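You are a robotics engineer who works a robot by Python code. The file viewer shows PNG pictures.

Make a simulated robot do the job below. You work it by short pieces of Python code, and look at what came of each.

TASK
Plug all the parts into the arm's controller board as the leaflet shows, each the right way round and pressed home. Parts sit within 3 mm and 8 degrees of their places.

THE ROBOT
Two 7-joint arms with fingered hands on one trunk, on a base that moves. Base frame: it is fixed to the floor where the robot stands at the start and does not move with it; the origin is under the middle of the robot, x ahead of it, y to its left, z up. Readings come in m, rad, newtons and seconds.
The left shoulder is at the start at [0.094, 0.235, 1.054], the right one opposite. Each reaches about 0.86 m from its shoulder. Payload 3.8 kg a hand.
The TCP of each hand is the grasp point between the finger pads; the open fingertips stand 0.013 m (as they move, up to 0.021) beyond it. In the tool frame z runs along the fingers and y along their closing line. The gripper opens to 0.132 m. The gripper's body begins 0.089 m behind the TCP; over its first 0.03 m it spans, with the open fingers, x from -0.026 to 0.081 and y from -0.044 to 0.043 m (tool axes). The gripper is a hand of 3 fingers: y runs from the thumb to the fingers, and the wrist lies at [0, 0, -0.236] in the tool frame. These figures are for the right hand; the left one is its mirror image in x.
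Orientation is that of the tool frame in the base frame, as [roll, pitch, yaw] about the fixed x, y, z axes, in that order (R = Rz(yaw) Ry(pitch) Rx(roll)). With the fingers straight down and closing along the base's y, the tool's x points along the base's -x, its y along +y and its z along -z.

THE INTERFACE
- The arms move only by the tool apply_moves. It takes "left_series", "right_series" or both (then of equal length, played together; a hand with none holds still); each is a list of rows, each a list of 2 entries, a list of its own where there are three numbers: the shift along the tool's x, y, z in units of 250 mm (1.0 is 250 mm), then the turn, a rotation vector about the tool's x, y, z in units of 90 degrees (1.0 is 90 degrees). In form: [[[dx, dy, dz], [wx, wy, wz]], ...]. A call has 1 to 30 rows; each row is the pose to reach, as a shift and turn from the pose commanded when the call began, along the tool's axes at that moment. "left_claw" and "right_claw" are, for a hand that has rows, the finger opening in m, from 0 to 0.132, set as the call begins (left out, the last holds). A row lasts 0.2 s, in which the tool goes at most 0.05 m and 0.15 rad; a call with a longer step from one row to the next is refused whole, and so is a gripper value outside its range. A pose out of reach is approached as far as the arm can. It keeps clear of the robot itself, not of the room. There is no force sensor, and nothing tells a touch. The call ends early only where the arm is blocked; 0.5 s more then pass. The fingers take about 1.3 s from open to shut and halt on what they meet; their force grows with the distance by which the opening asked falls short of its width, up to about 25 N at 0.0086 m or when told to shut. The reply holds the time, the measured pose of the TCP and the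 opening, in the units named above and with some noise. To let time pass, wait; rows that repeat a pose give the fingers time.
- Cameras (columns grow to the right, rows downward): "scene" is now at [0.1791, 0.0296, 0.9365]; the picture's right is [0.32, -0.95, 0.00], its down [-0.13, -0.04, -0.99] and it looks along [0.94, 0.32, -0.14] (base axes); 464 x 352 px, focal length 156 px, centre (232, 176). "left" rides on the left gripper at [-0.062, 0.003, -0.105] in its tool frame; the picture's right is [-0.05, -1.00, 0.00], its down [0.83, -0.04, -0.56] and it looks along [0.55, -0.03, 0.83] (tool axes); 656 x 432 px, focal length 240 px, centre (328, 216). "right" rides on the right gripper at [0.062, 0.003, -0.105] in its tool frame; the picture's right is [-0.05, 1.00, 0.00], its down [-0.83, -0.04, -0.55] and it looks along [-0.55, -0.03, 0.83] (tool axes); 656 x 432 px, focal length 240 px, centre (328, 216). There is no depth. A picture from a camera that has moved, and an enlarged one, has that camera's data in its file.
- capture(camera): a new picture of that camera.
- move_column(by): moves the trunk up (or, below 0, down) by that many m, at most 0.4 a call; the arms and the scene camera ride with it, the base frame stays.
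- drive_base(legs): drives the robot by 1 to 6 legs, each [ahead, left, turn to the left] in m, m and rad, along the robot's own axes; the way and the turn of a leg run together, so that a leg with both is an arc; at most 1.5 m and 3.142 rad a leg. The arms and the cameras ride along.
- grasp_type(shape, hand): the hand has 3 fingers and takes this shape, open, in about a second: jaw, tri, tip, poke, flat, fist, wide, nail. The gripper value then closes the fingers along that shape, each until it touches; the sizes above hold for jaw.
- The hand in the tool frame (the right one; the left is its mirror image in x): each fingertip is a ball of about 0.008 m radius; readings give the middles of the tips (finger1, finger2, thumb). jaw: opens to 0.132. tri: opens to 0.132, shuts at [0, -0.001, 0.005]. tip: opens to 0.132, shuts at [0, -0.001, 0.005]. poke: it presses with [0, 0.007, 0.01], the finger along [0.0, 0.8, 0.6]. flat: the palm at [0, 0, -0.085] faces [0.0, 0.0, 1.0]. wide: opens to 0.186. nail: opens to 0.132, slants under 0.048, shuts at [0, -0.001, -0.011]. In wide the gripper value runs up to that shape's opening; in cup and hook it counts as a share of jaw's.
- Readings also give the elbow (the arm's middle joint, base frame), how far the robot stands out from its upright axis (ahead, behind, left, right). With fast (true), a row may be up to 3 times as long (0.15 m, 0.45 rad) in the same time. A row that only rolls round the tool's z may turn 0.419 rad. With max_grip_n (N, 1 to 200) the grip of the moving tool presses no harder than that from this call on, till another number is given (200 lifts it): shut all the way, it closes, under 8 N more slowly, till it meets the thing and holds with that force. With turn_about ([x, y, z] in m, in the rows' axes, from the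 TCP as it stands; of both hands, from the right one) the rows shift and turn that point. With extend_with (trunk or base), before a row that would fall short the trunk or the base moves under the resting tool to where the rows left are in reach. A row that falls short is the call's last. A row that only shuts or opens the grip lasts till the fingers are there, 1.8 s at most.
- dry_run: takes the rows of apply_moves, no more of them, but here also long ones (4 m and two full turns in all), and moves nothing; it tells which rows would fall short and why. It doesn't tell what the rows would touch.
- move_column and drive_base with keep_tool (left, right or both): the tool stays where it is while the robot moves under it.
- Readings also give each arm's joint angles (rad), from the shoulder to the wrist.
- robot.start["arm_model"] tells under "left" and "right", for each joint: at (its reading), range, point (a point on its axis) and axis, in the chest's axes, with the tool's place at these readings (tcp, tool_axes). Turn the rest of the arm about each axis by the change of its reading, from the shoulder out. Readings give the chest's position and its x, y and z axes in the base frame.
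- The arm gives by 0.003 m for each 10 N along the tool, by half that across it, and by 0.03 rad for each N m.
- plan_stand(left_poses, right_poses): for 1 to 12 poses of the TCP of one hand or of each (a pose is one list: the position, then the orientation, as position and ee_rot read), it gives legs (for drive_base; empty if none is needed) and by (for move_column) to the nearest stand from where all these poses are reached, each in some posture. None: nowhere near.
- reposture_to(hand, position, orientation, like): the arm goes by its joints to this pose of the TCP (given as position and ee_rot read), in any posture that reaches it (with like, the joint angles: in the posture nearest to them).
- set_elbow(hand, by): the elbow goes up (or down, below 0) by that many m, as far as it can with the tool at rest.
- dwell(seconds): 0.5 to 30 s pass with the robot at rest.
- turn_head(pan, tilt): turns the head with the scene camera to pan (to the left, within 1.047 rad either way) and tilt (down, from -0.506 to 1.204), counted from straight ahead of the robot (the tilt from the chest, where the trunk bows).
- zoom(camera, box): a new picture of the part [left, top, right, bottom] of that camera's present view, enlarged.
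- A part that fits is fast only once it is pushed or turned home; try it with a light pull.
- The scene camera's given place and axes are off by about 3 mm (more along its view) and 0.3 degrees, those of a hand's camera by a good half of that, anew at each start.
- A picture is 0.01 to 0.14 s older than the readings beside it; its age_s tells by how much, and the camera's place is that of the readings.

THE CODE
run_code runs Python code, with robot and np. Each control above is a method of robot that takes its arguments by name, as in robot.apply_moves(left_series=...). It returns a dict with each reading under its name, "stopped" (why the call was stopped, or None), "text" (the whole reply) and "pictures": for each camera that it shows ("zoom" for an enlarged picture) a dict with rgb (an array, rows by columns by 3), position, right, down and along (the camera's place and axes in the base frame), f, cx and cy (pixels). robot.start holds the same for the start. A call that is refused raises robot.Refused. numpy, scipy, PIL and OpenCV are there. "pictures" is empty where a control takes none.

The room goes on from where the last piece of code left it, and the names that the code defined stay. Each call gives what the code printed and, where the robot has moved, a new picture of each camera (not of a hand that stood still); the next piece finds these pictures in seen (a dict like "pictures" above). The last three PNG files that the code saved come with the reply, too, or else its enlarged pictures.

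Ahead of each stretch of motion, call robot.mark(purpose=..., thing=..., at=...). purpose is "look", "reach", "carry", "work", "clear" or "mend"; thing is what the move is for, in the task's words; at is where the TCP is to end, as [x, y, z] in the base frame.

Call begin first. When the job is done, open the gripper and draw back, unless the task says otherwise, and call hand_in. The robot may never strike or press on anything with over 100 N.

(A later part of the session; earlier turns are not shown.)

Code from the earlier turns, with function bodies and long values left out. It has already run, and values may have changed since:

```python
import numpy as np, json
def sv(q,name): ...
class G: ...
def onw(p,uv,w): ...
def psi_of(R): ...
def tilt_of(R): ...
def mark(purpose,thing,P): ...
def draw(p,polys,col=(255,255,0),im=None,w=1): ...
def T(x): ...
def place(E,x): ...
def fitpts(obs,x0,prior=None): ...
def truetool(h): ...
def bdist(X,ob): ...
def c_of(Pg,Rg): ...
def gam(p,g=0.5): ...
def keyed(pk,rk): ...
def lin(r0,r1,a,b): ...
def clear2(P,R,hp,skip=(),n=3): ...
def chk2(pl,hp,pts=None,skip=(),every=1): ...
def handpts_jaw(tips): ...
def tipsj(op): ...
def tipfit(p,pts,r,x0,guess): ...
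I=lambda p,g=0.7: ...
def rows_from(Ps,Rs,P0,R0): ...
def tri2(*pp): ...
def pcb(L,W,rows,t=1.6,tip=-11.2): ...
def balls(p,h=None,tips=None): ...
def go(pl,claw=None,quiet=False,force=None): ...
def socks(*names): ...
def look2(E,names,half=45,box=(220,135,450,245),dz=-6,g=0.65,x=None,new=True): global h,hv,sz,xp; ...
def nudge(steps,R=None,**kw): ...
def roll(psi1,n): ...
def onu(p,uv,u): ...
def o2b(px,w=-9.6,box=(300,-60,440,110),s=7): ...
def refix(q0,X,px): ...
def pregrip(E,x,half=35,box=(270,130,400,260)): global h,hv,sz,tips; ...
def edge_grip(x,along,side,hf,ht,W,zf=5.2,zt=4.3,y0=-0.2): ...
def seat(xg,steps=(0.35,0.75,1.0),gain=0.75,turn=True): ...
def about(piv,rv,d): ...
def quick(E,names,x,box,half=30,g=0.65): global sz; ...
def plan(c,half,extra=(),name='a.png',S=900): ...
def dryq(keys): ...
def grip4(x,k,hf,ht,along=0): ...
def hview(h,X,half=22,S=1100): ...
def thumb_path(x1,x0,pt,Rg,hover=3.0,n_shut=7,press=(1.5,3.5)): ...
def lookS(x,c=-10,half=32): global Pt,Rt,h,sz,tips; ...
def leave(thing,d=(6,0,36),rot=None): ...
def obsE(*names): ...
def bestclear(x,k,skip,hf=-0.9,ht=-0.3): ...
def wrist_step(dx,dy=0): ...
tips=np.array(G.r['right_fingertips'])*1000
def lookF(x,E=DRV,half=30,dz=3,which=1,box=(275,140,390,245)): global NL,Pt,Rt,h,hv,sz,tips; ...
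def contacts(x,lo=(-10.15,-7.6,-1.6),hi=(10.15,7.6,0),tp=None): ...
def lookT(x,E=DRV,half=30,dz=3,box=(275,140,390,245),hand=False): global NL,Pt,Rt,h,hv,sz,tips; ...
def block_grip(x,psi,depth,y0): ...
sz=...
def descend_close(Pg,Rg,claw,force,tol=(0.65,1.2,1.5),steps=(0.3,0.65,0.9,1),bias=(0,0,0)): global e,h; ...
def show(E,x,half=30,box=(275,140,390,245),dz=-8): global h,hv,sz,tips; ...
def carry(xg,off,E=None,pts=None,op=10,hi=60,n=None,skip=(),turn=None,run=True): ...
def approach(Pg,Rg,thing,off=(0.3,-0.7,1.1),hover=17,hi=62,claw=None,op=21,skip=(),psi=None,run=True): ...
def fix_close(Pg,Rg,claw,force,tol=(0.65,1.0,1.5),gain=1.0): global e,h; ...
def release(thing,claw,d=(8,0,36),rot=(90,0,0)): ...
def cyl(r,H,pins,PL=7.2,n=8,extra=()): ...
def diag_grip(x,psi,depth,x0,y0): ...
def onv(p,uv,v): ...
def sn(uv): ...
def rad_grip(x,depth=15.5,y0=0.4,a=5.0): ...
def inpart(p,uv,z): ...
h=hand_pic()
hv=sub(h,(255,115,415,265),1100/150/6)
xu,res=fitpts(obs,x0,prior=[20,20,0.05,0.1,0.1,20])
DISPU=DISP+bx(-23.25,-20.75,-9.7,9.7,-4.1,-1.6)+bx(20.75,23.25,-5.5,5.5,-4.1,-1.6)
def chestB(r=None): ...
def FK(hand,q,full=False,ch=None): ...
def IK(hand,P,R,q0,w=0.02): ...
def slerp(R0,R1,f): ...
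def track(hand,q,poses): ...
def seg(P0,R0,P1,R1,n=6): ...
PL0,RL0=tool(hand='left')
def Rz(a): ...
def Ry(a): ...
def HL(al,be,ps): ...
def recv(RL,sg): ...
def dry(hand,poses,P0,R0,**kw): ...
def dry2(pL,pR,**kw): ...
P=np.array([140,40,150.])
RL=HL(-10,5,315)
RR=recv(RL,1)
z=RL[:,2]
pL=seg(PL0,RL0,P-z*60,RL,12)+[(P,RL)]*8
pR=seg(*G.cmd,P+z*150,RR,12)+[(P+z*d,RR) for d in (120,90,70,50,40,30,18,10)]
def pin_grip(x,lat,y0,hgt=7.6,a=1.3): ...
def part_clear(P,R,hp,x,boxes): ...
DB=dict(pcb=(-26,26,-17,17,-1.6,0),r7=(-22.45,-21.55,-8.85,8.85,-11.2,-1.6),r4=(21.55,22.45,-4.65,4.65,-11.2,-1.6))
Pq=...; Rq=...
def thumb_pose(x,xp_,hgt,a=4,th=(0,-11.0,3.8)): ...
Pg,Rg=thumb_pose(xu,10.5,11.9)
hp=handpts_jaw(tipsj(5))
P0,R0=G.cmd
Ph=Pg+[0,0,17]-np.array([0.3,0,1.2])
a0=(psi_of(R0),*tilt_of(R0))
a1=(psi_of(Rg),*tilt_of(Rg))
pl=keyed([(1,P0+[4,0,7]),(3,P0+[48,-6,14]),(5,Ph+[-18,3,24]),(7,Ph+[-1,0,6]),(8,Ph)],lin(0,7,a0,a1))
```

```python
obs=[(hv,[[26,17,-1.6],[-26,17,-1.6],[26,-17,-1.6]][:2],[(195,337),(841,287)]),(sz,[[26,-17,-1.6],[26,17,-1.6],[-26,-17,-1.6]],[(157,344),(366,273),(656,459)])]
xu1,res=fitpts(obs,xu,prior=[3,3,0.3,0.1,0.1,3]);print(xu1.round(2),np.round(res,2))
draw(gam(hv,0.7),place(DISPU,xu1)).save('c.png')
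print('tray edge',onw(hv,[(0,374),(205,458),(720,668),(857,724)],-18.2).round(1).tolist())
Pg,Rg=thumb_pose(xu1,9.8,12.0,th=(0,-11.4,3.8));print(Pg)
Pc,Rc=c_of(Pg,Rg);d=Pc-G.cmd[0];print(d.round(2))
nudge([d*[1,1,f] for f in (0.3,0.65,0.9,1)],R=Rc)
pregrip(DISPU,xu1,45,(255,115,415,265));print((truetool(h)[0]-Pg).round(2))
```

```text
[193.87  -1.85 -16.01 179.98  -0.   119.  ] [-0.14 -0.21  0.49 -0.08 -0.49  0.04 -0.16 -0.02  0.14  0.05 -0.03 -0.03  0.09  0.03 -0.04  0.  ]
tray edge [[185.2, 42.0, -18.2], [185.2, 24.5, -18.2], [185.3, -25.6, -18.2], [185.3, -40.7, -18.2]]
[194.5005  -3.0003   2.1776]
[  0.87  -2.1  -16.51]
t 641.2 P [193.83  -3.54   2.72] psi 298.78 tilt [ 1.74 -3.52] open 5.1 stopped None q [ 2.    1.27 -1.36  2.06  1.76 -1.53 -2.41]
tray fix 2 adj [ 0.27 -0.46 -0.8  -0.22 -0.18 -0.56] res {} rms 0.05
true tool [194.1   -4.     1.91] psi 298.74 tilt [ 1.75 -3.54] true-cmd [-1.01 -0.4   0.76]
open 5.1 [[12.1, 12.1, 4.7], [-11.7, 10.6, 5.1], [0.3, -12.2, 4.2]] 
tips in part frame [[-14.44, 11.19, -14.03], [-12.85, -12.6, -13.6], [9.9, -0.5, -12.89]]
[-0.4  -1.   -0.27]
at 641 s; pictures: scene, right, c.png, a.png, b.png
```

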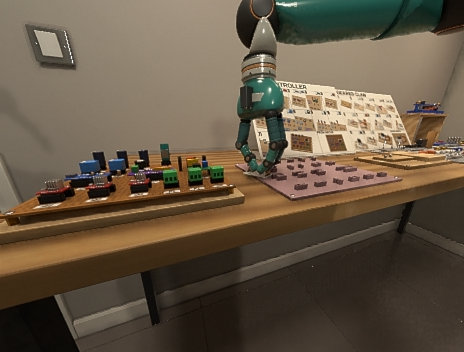

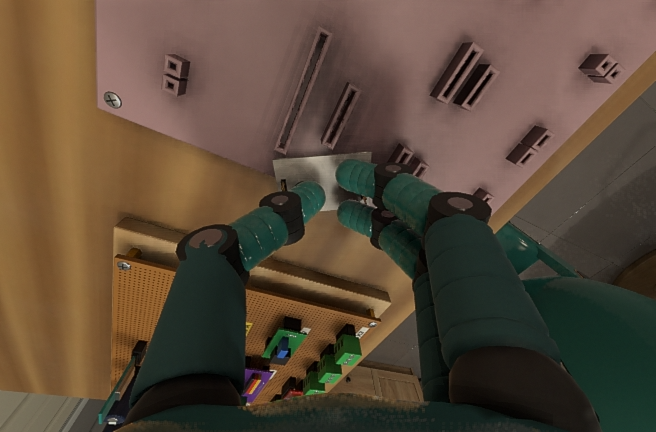

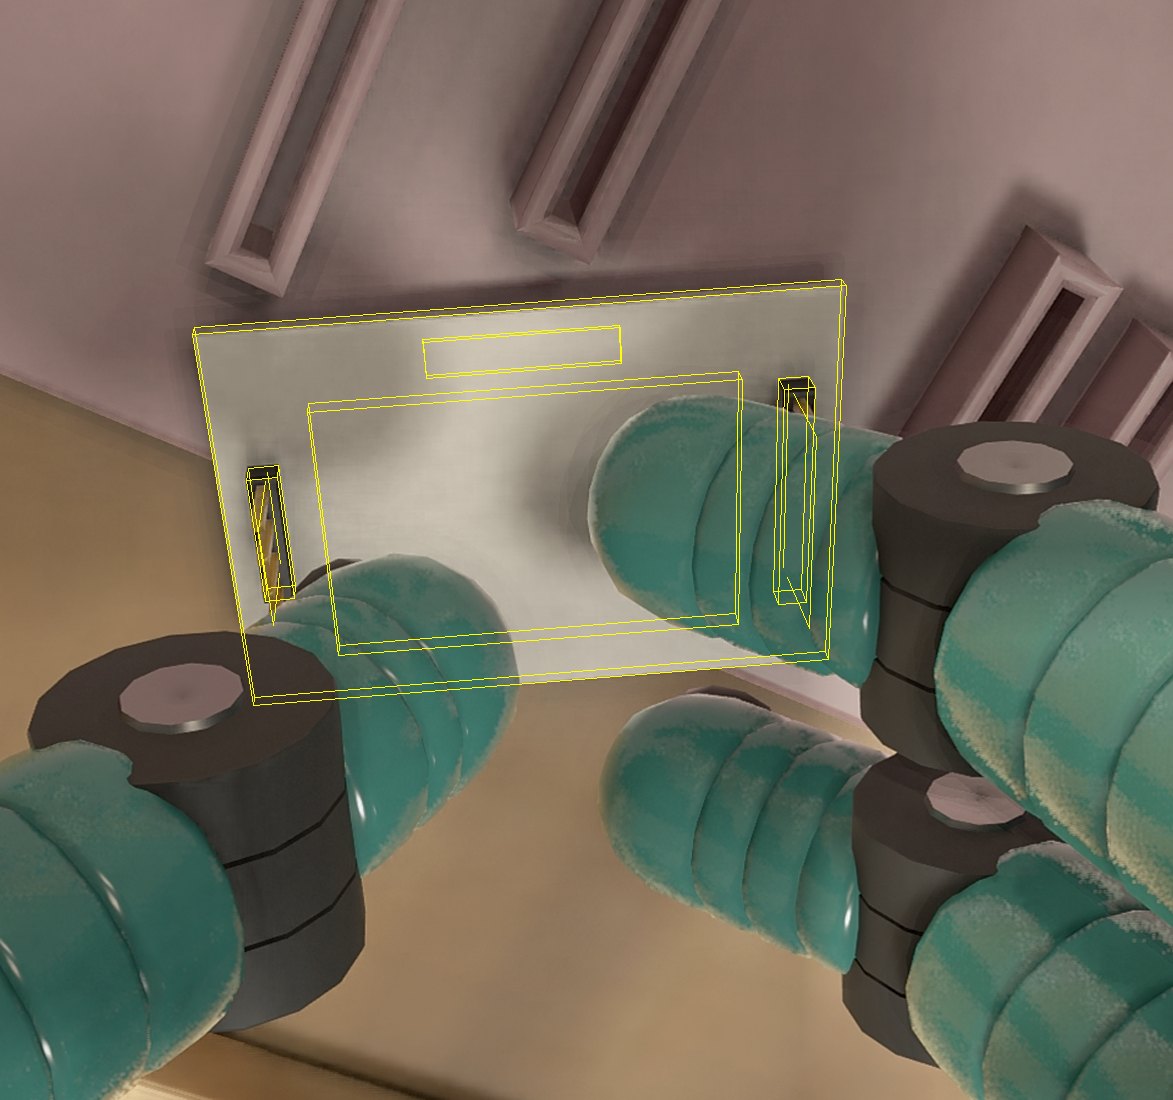

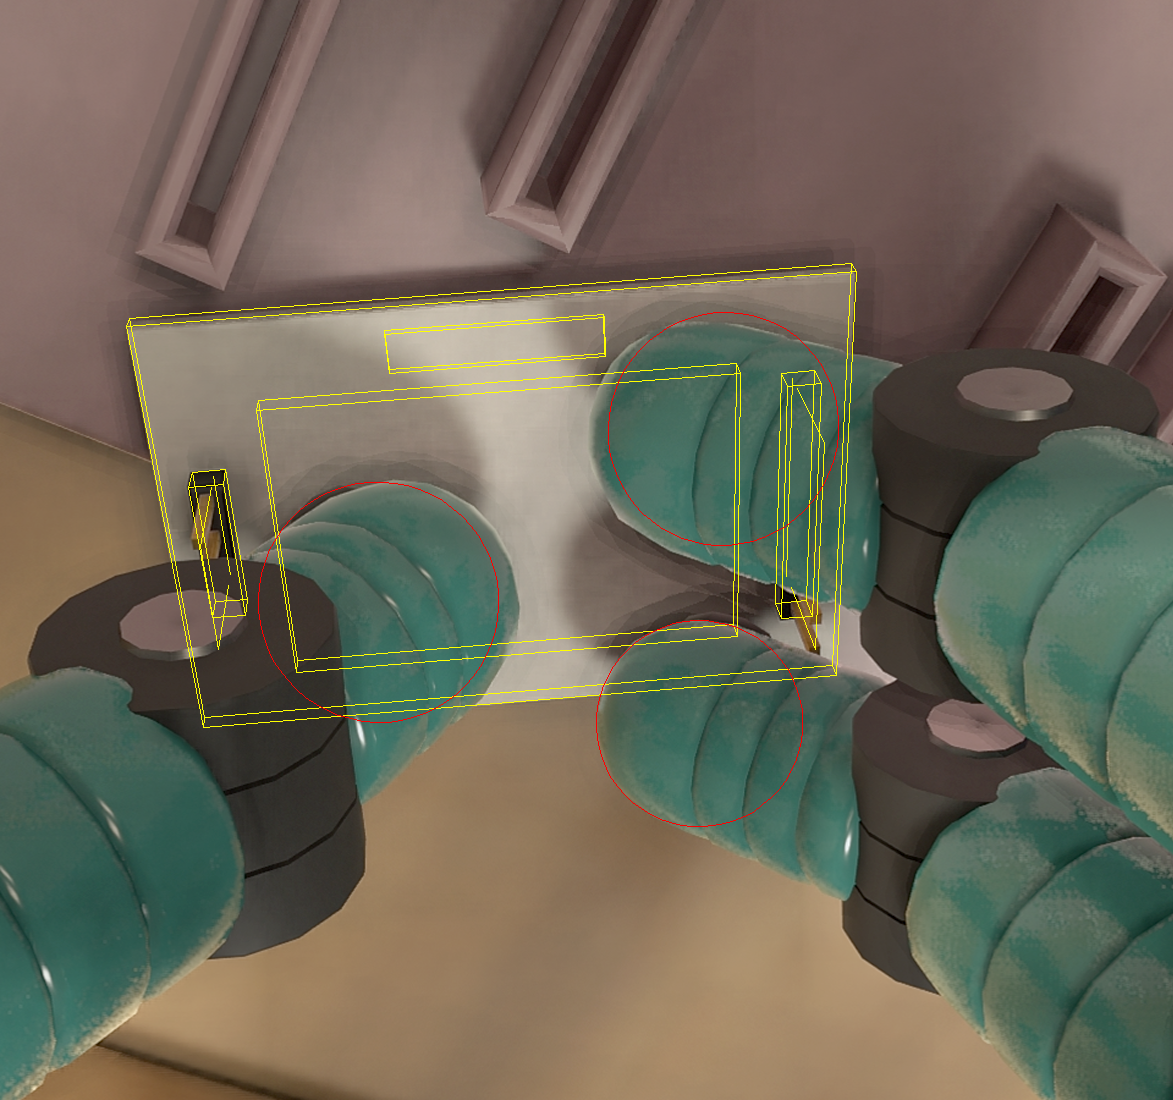

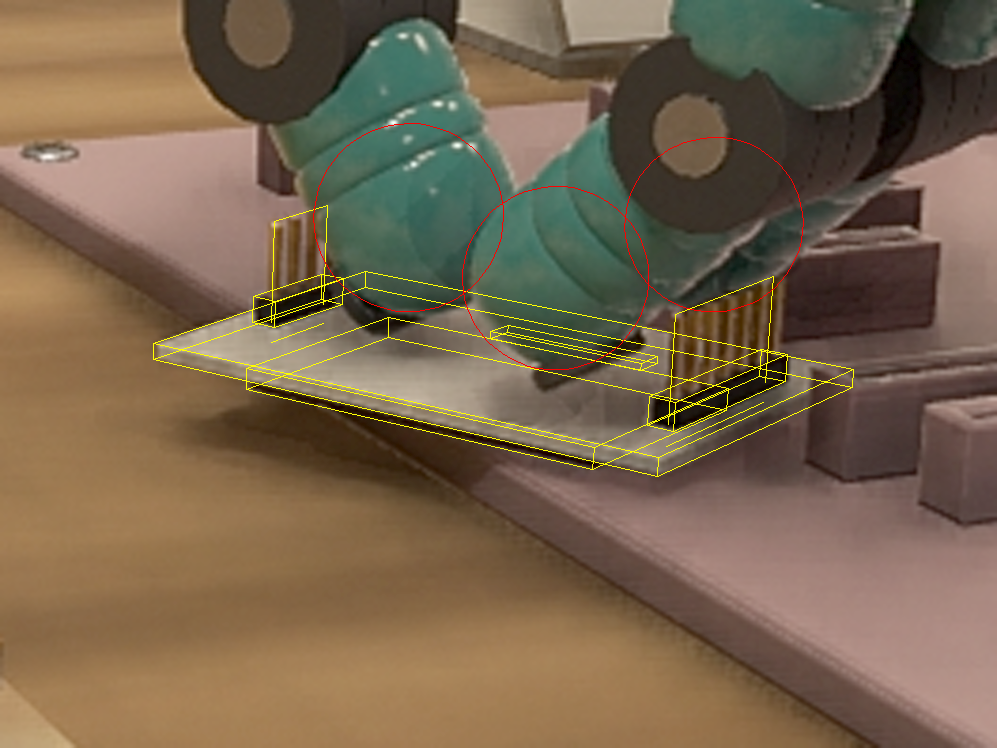

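```python
nudge([(-0.8,1.6,0.4),(-1.6,4,0.5),(-2.1,7,0.5),(-2.5,9.7,0.5),(-2.7,11.2,0.5)])
xe=xu1+[-1.5,8.7,0,0,0,-3]
pregrip(DISPU,xe,45,(255,115,415,265))
```

```text
t 642.7 P [192.3    8.17   2.92] psi 298.78 tilt [ 1.74 -3.52] open 5.3 stopped None q [ 2.    1.25 -1.36  2.01  1.75 -1.53 -2.44]
tray fix 2 adj [-0.56 -0.9   0.22 -0.38  0.27  0.21] res {} rms 0.02
true tool [191.72   7.21   3.16] psi 298.79 tilt [ 1.72 -3.55] true-cmd [-0.69 -0.39  1.51]
open 5.3 [[12.1, 12.1, 4.7], [-11.7, 10.6, 5.1], [0.3, -12.2, 4.2]] 
tips in part frame [[-11.18, 12.25, -15.27], [-10.86, -11.59, -14.86], [12.5, -0.71, -14.14]]
at 643 s; pictures: scene, right, a.png, b.png
```

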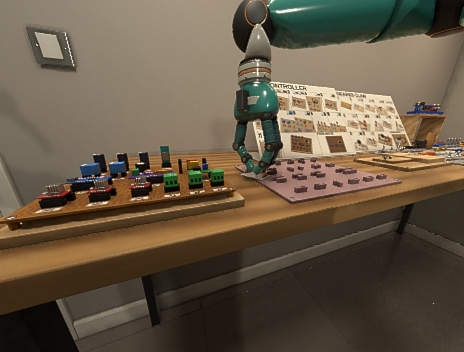

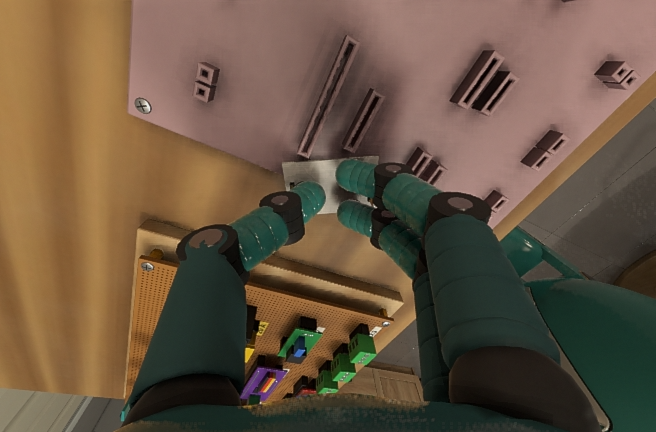

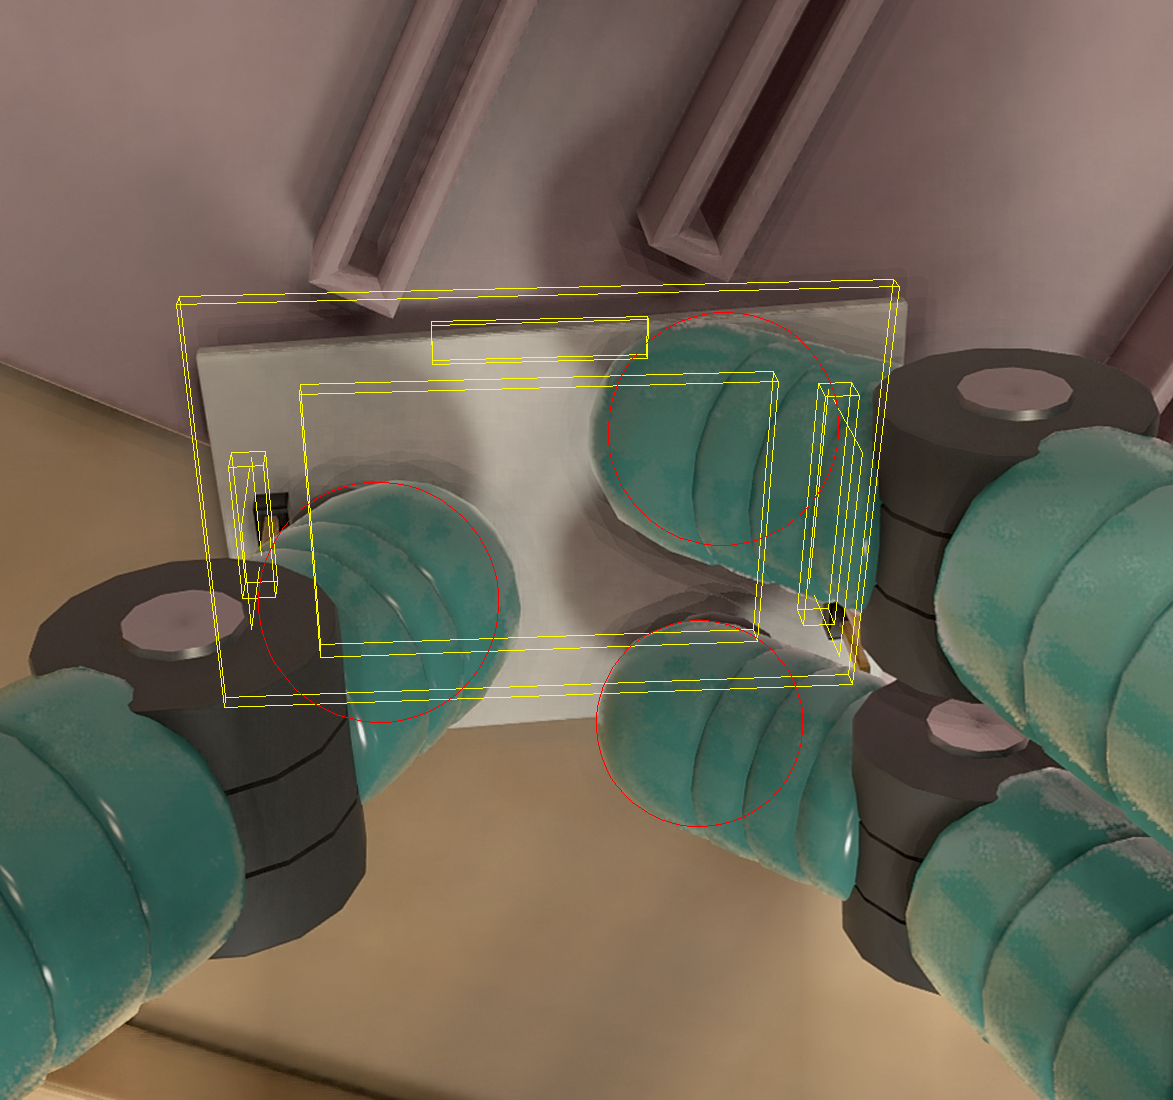

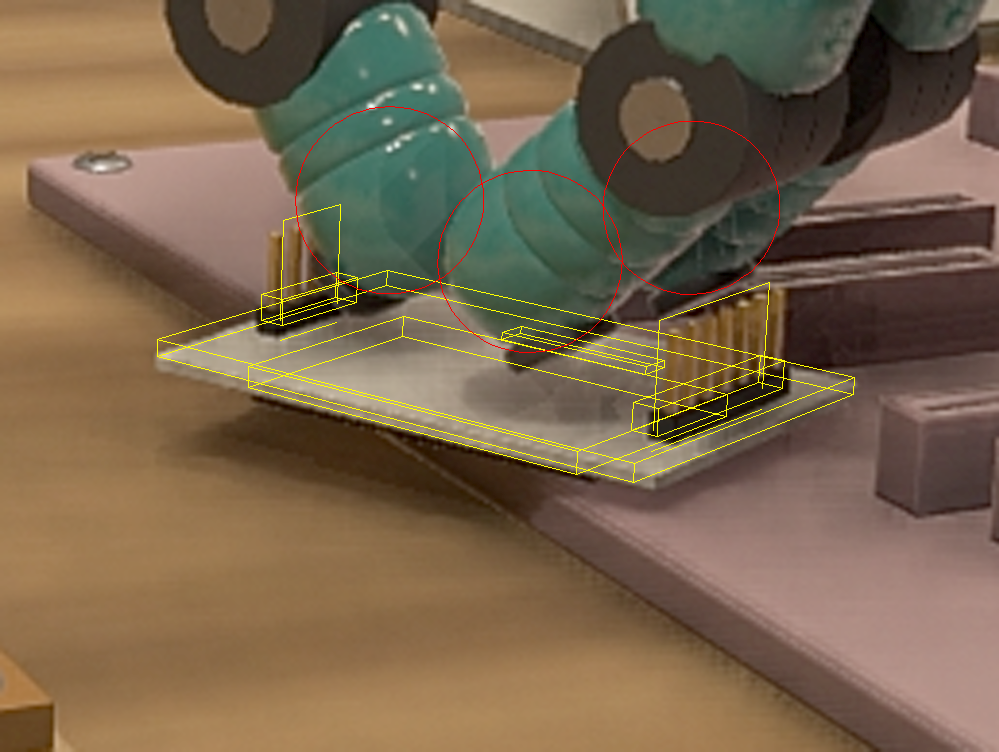

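```python
sv(gam(sz,0.7),'a.png')
obs=[(hv,[[26,17,-1.6],[-26,17,-1.6]],[(198,354),(907,303)]),(sz,[[26,-17,-1.6],[-26,-17,-1.6],[22,-4.2,-11.2],[-22,8.4,-11.2]],[(157,354),(655,472),(275,233),(781,290)])]
xu2,res=fitpts(obs,xe,prior=[5,5,2,5,5,5]);print(xu2.round(2),np.round(res,2))
draw(gam(hv,0.7),place(DISPU,xu2)).save('b.png');draw(gam(sz,0.7),place(DISPU,xu2)).save('c.png')
xf=xu2.copy();xf[2]=-16.1;xf[3]=180;xf[4]=0
for op in (50,):
    hp=handpts_jaw(tipsj(op))
    for lat in (0,1):
        for y0 in (0,1,2,3):
            Pq,Rq=pin_grip(xf,lat,y0);print(op,lat,y0,clear2(Pq,Rq,hp,(),3),part_clear(Pq,Rq,hp,xf,DB))
```

```text
[190.99   4.06 -16.09 180.7    0.14 118.98] [ 0.03  0.    0.27 -0.18 -0.3  -0.01  0.11  0.01  0.23 -0.03 -0.4   0.02 -0.04 -0.08 -0.01  0.02  0.    0.09]
50 0 0 [(-0.2, 'hD0a', 'f1n'), (2.4, 'tray', 'f2n'), (8.7, 'hD0b', 'f2n')] [('pcb', 2.0, 'th'), ('r7', 3.0, 'f2'), ('r4', 2.5, 'th')]
50 0 1 [(0.7, 'hD0a', 'f1n'), (2.3, 'tray', 'f2n'), (9.6, 'hD0b', 'f2n')] [('pcb', 2.1, 'f2'), ('r7', 2.1, 'f2'), ('r4', 3.5, 'th')]
50 0 2 [(1.6, 'hD0a', 'f1n'), (2.3, 'tray', 'f2n'), (10.4, 'hD0b', 'f2d')] [('pcb', 1.5, 'f2'), ('r7', 1.1, 'f1'), ('r4', 4.5, 'th')]
50 0 3 [(2.3, 'tray', 'f2n'), (2.4, 'hD0a', 'f1n'), (11.1, 'hD0b', 'f2d')] [('pcb', 1.0, 'f2'), ('r7', 0.2, 'f2'), ('r4', 5.5, 'th')]
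50 1 0 [(0.3, 'hD0a', 'f1n'), (2.4, 'tray', 'f2n'), (8.3, 'hD0b', 'f2n')] [('pcb', 2.0, 'th'), ('r7', 2.8, 'f2'), ('r4', 2.5, 'th')]
50 1 1 [(1.2, 'hD0a', 'f1n'), (2.3, 'tray', 'f2n'), (9.2, 'hD0b', 'f2n')] [('pcb', 2.1, 'f2'), ('r7', 1.8, 'f2'), ('r4', 3.5, 'th')]
50 1 2 [(2.0, 'hD0a', 'f1n'), (2.3, 'tray', 'f2n'), (10.0, 'hD0b', 'f2d')] [('pcb', 1.5, 'f2'), ('r7', 0.9, 'f2'), ('r4', 4.5, 'th')]
50 1 3 [(2.3, 'tray', 'f2n'), (2.9, 'hD0a', 'f1n'), (10.7, 'hD0b', 'f2d')] [('pcb', 1.0, 'f2'), ('r7', -0.1, 'f2'), ('r4', 5.5, 'th')]
at 643 s; pictures: a.png, b.png, c.png
```

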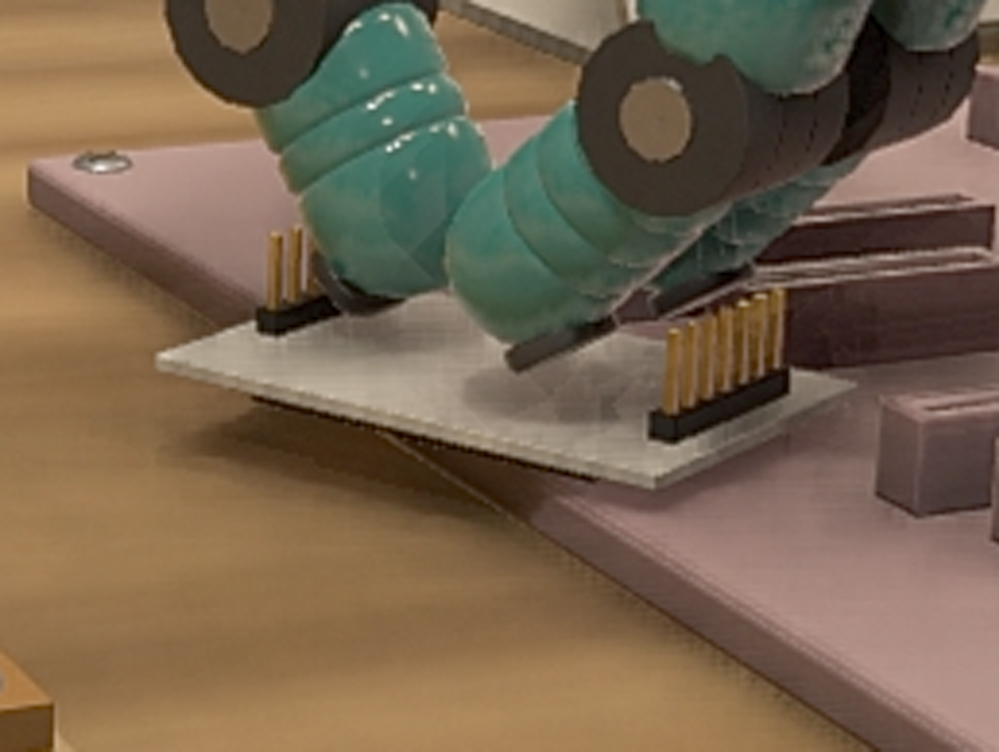

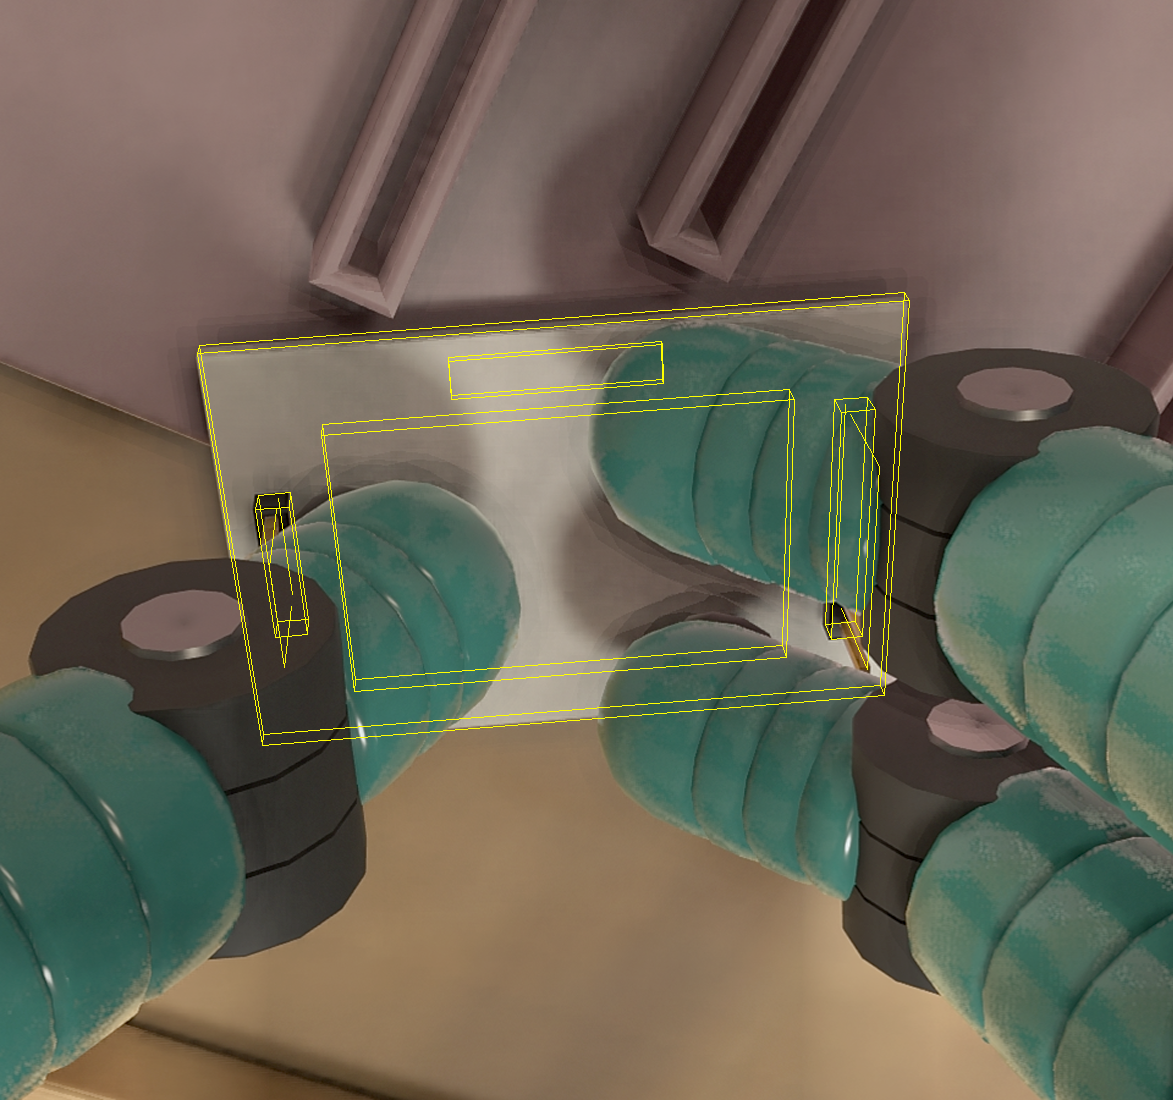

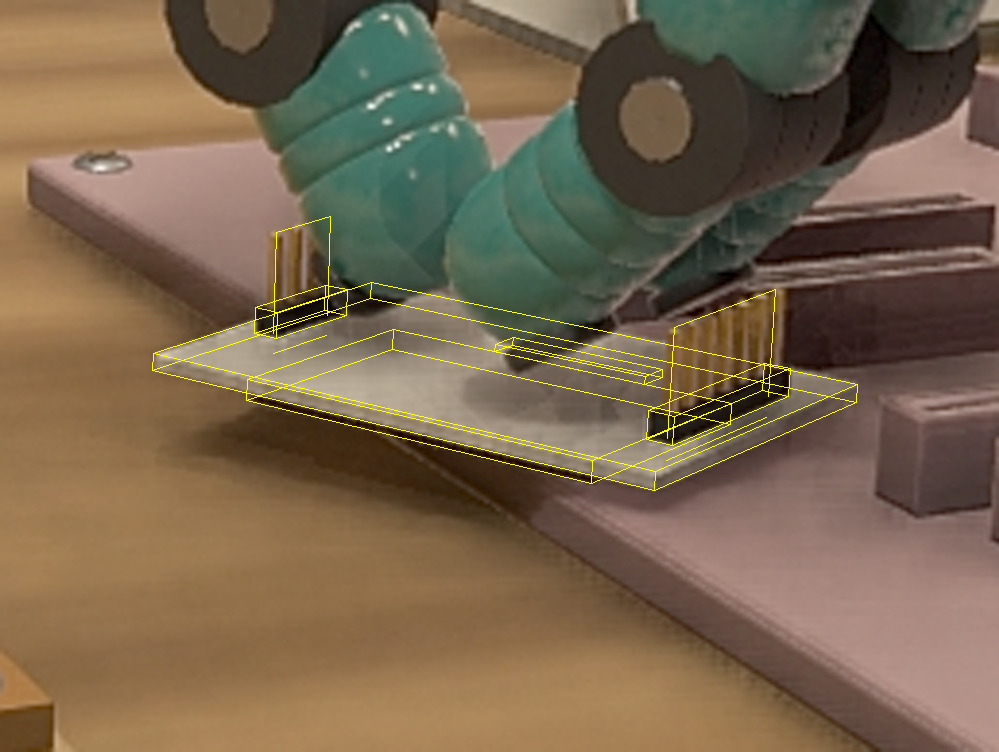

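```python
xu3=xu2.copy();xu3[2]=-16.1;xu3[3]=180;xu3[4]=0
Pg,Rg=pin_grip(xu3,0.6,1.5,hgt=7.8);print(Pg,psi_of(Rg),tilt_of(Rg))
mark('reach','display',Pg)
Pc,Rc=c_of(Pg,Rg);d=Pc-G.cmd[0]+[0,0,0.5];print(d.round(2))
nudge([(0.5,-0.9,2),(0.6,-1.2,7),(0.4,-1.3,11.5)]);d=Pc-G.cmd[0]+[0,0,0.5]
nudge([(d[0]*0.5,d[1]*0.5,0.7),(d[0],d[1],0.7),(d[0],d[1],0),(d[0],d[1],(d[2]+6.5)*0.6),(d[0],d[1],d[2]+6.5)],R=Rc,claw=50)
pregrip(DISPU,xu3,50,(245,115,425,265));e=(truetool(h)[0]-Pg)@Rg;print('err in tool axes',e.round(2))
hp=handpts_jaw(tips);Pt,Rt=truetool(h);Pq=Pt.copy();Pq[2]=Pg[2];print(clear2(Pq,Rt,hp,(),3),part_clear(Pq,Rt,hp,xu3,DB))
```

```text
[190.7408   5.7521  -2.1352] 298.9827597274445 [ 0.6299 -1.1371]
[-0.98 -1.46 -4.8 ]
t 643.5 P [193.37   7.85  15.12] psi 298.78 tilt [ 1.74 -3.52] open 5.3 stopped None q [ 2.01  1.25 -1.35  2.01  1.77 -1.55 -2.44]
t 644.8 P [190.89   8.12   4.62] psi 299.22 tilt [ 0.79 -1.3 ] open 48.9 stopped None q [ 1.99  1.27 -1.35  2.05  1.72 -1.51 -2.43]
tray fix 2 adj [-0.82 -1.52  0.23 -0.56  0.37 -0.26] res {} rms 0.02
true tool [190.02   6.56   4.88] psi 299.21 tilt [ 0.77 -1.33] true-cmd [-1.4   0.42  1.53]
open 48.9 [[12.1, 33.6, 5.2], [-11.8, 32.1, 4.2], [0.3, -34.8, 4.6]] 
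tips in part frame [[-31.02, 12.6, -16.7], [-29.59, -11.31, -17.64], [37.32, 0.53, -15.45]]
err in tool axes [-0.24 -0.9  -7.04]
[(1.8, 'hD0a', 'f1n'), (2.5, 'tray', 'f1n'), (11.5, 'hD0b', 'f2n')] [('pcb', 1.8, 'f1'), ('r7', -0.2, 'f2'), ('r4', 6.3, 'th')]
at 645 s; pictures: scene, right, a.png, b.png
```

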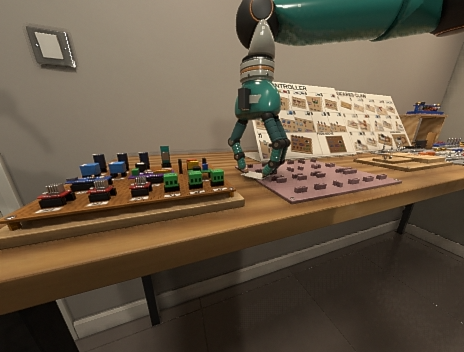

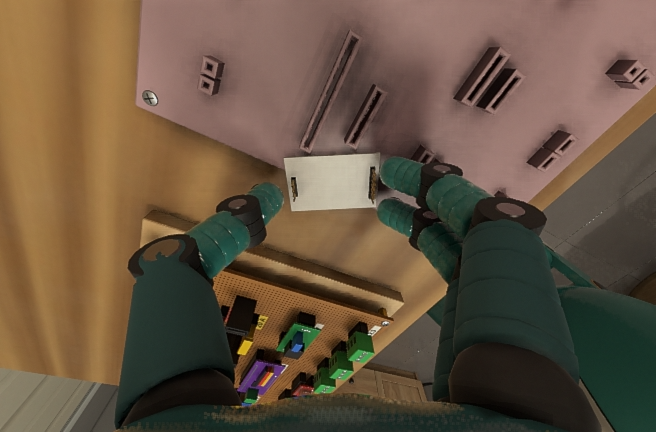

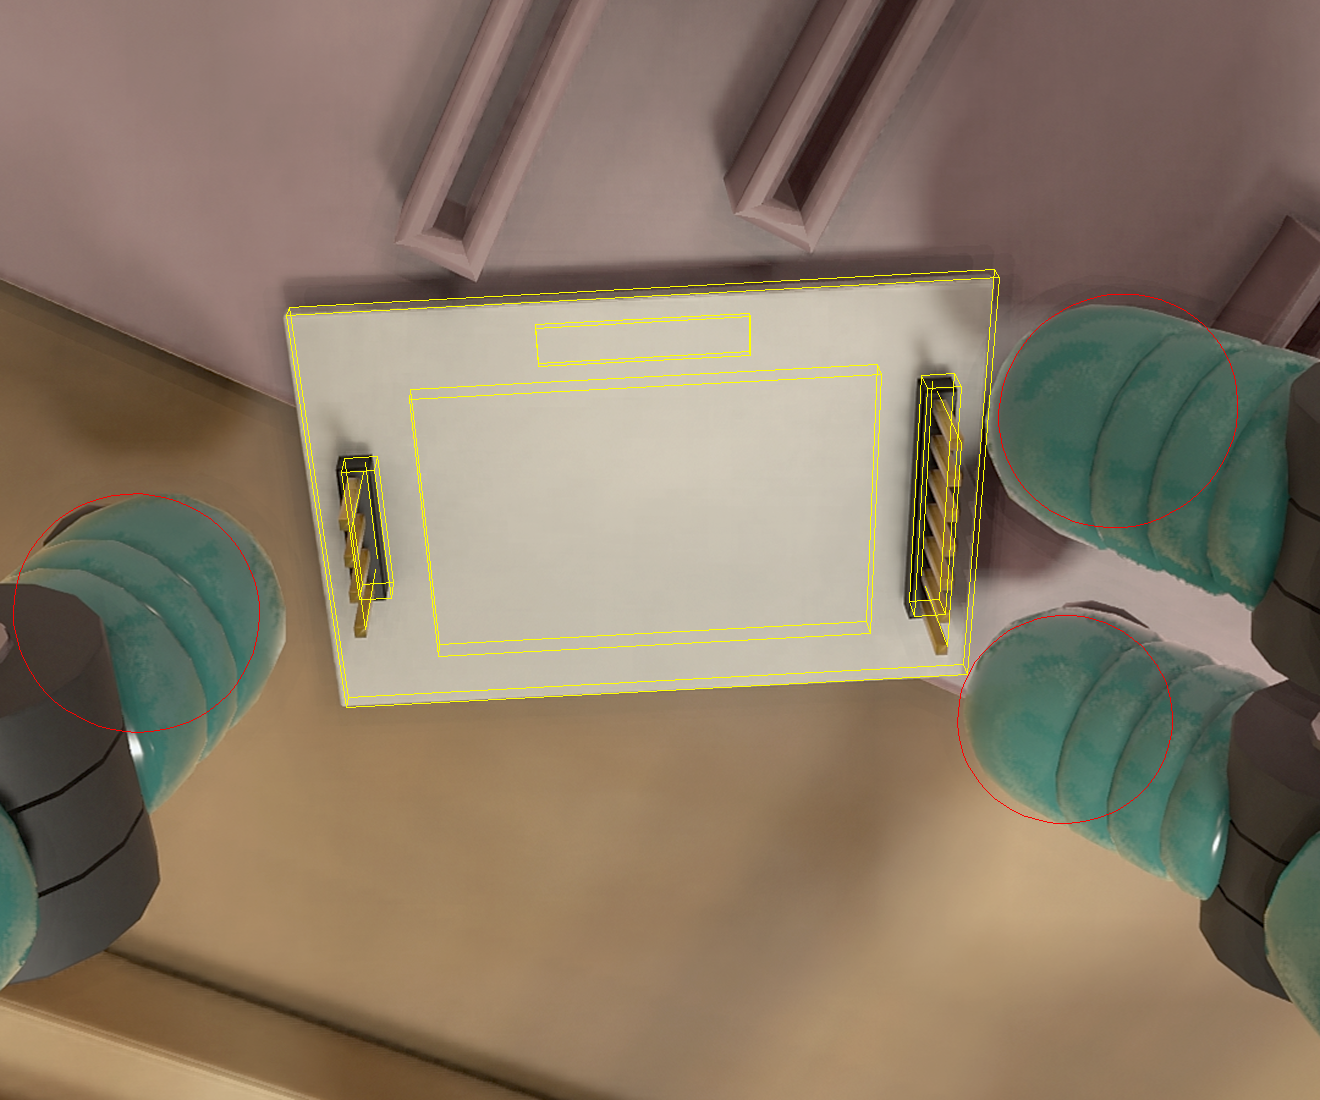

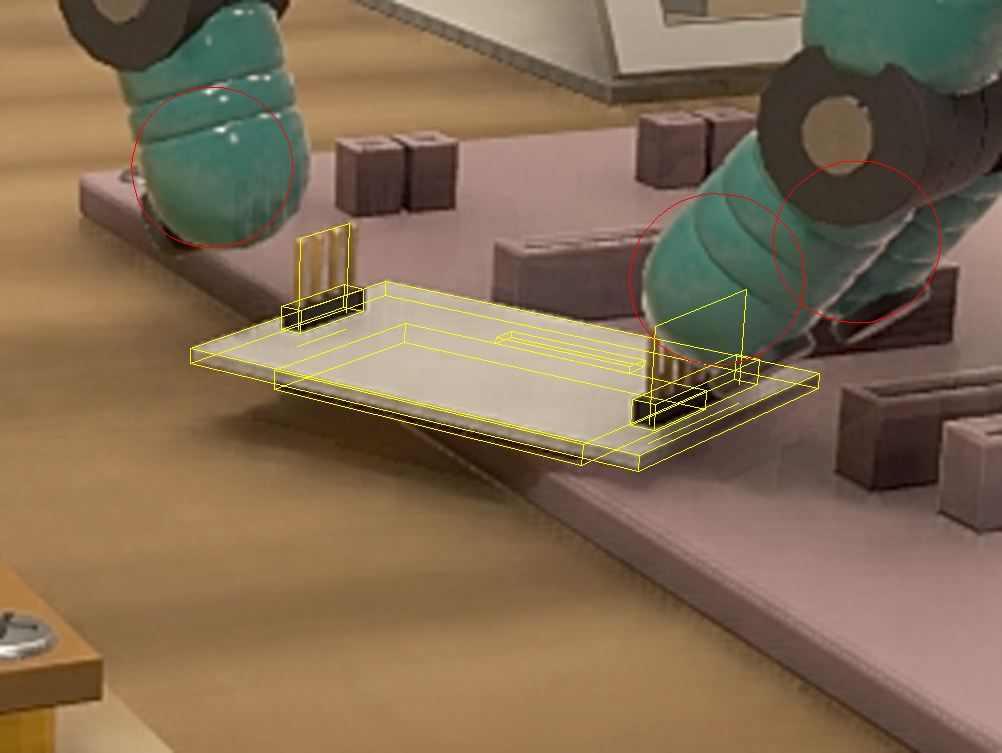

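```python
d=np.array([0.45,-0.55,-7.0]);nudge([d*[1,1,0.35],d*[1,1,0.75],d])
pregrip(DISPU,xu3,50,(245,115,425,265));e=(truetool(h)[0]-Pg)@Rg;print('err in tool axes',e.round(2))
```

```text
t 645.6 P [191.85   6.67  -2.08] psi 299.22 tilt [ 0.79 -1.3 ] open 48.9 stopped None q [ 1.97  1.27 -1.35  2.05  1.71 -1.5  -2.42]
tray fix 2 adj [-1.04 -0.71  0.57 -0.41  0.43 -0.29] res {} rms 0.02
true tool [190.76   5.93  -1.48] psi 299.21 tilt [ 0.77 -1.33] true-cmd [-1.12  0.34  2.17]
open 48.9 [[12.1, 33.6, 5.2], [-11.8, 32.1, 4.2], [0.3, -34.8, 4.6]] 
tips in part frame [[-31.93, 12.94, -10.33], [-30.49, -10.97, -11.28], [36.42, 0.87, -9.09]]
err in tool axes [ 0.1  -0.14 -0.66]
at 646 s; pictures: scene, right, a.png, b.png
```

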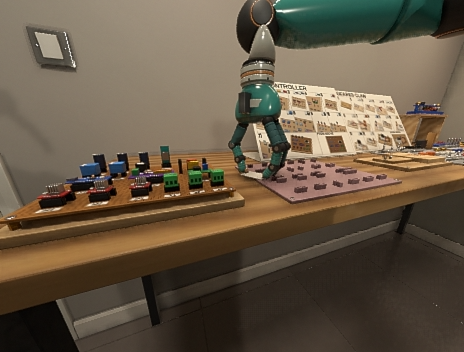

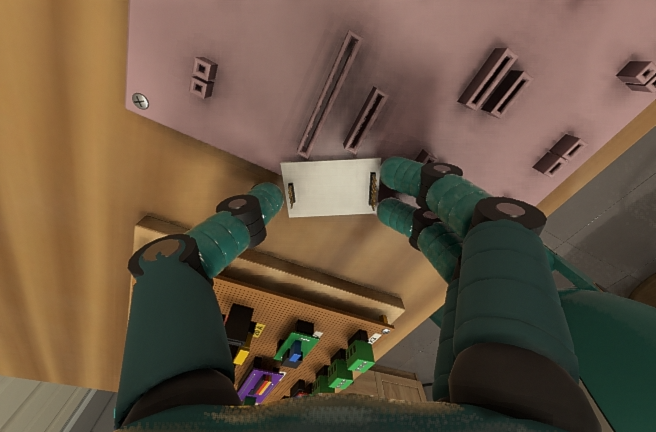

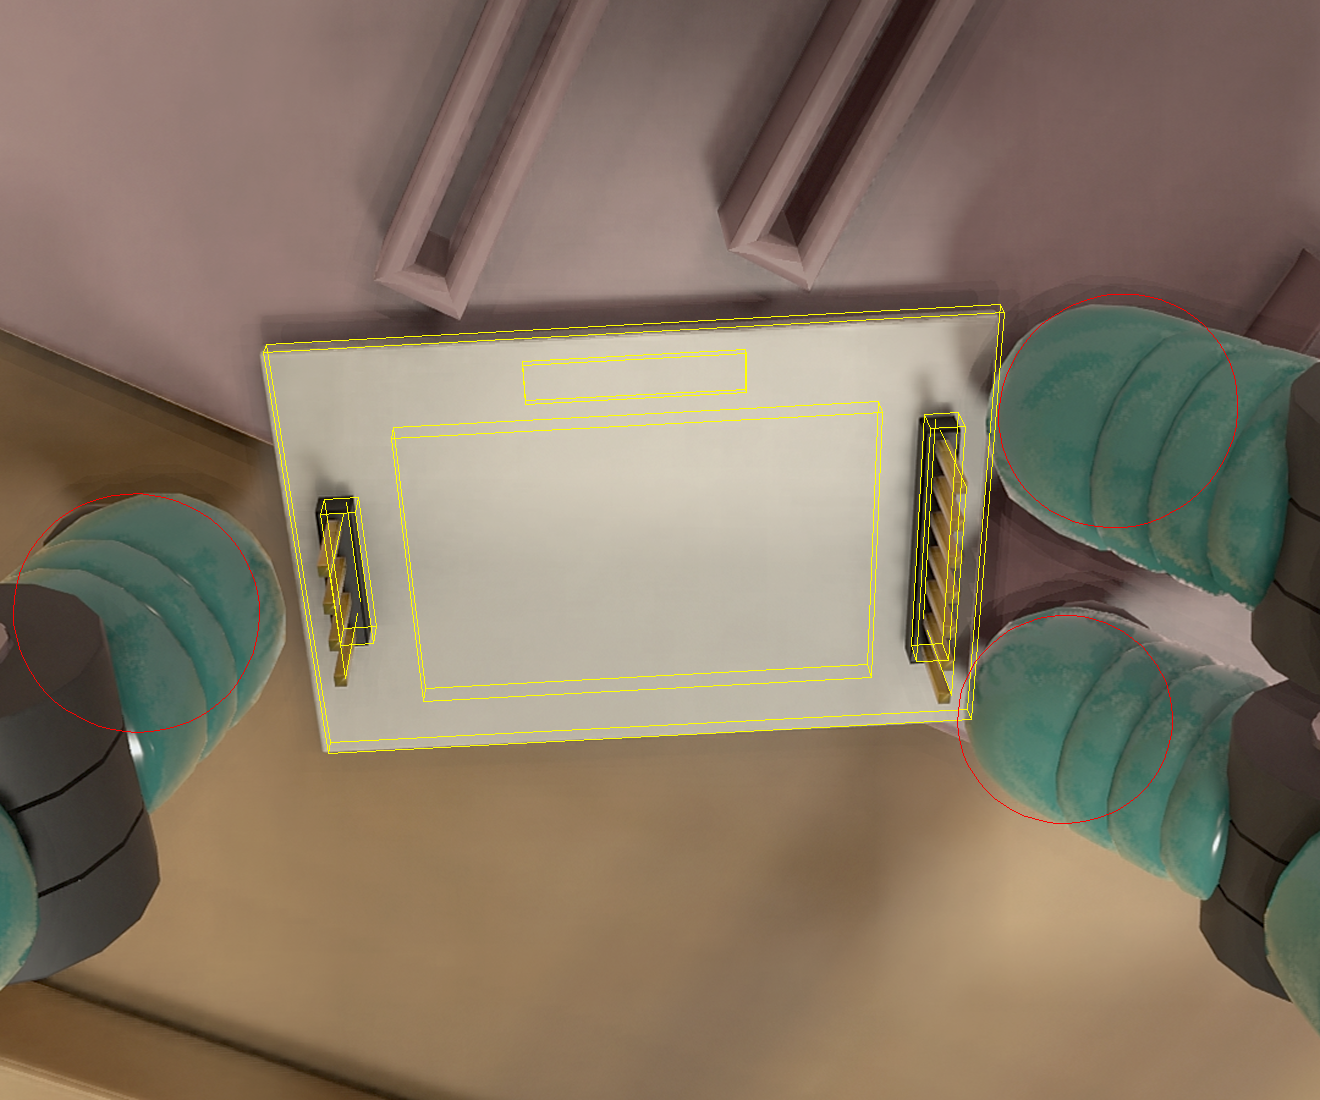

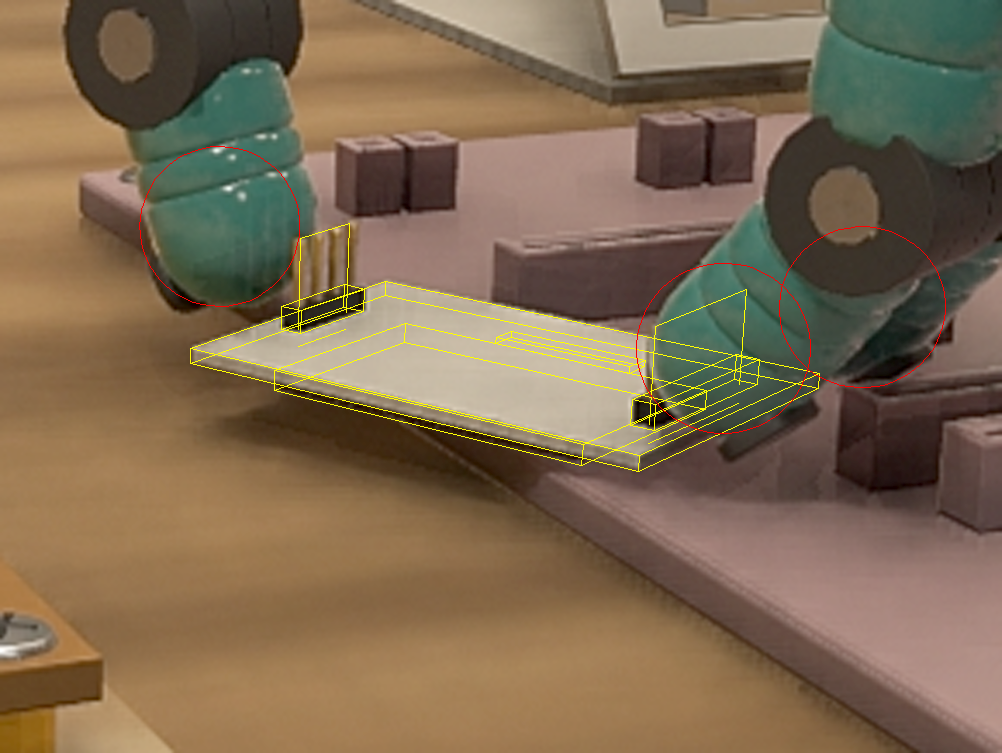

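```python
nudge([(-0.3,-0.2,-1.1)]*5,claw=36,force=6)
pregrip(DISPU,xu3,50,(245,115,425,265));e=(truetool(h)[0]-Pg)@Rg;print('err in tool axes',e.round(2))
sv(gam(sz,0.7),'c.png')
```

```text
t 646.6 P [191.42   5.07  -2.78] psi 299.22 tilt [ 0.79 -1.3 ] open 41.4 stopped None q [ 1.97  1.27 -1.35  2.06  1.7  -1.5  -2.42]
tray fix 2 adj [-0.8  -0.12 -0.21 -0.05  0.32 -0.27] res {} rms 0.02
true tool [190.57   4.96  -2.98] psi 299.21 tilt [ 0.78 -1.3 ] true-cmd [-1.   -0.44  1.77]
open 41.4 [[12.1, 29.0, 5.0], [-11.4, 28.8, 5.3], [-0.2, -28.2, 3.8]] 
tips in part frame [[-28.09, 12.28, -8.9], [-27.99, -11.22, -8.58], [29.08, -0.24, -8.57]]
err in tool axes [-0.53  0.6   0.86]
at 647 s; pictures: scene, right, a.png, b.png, c.png
```

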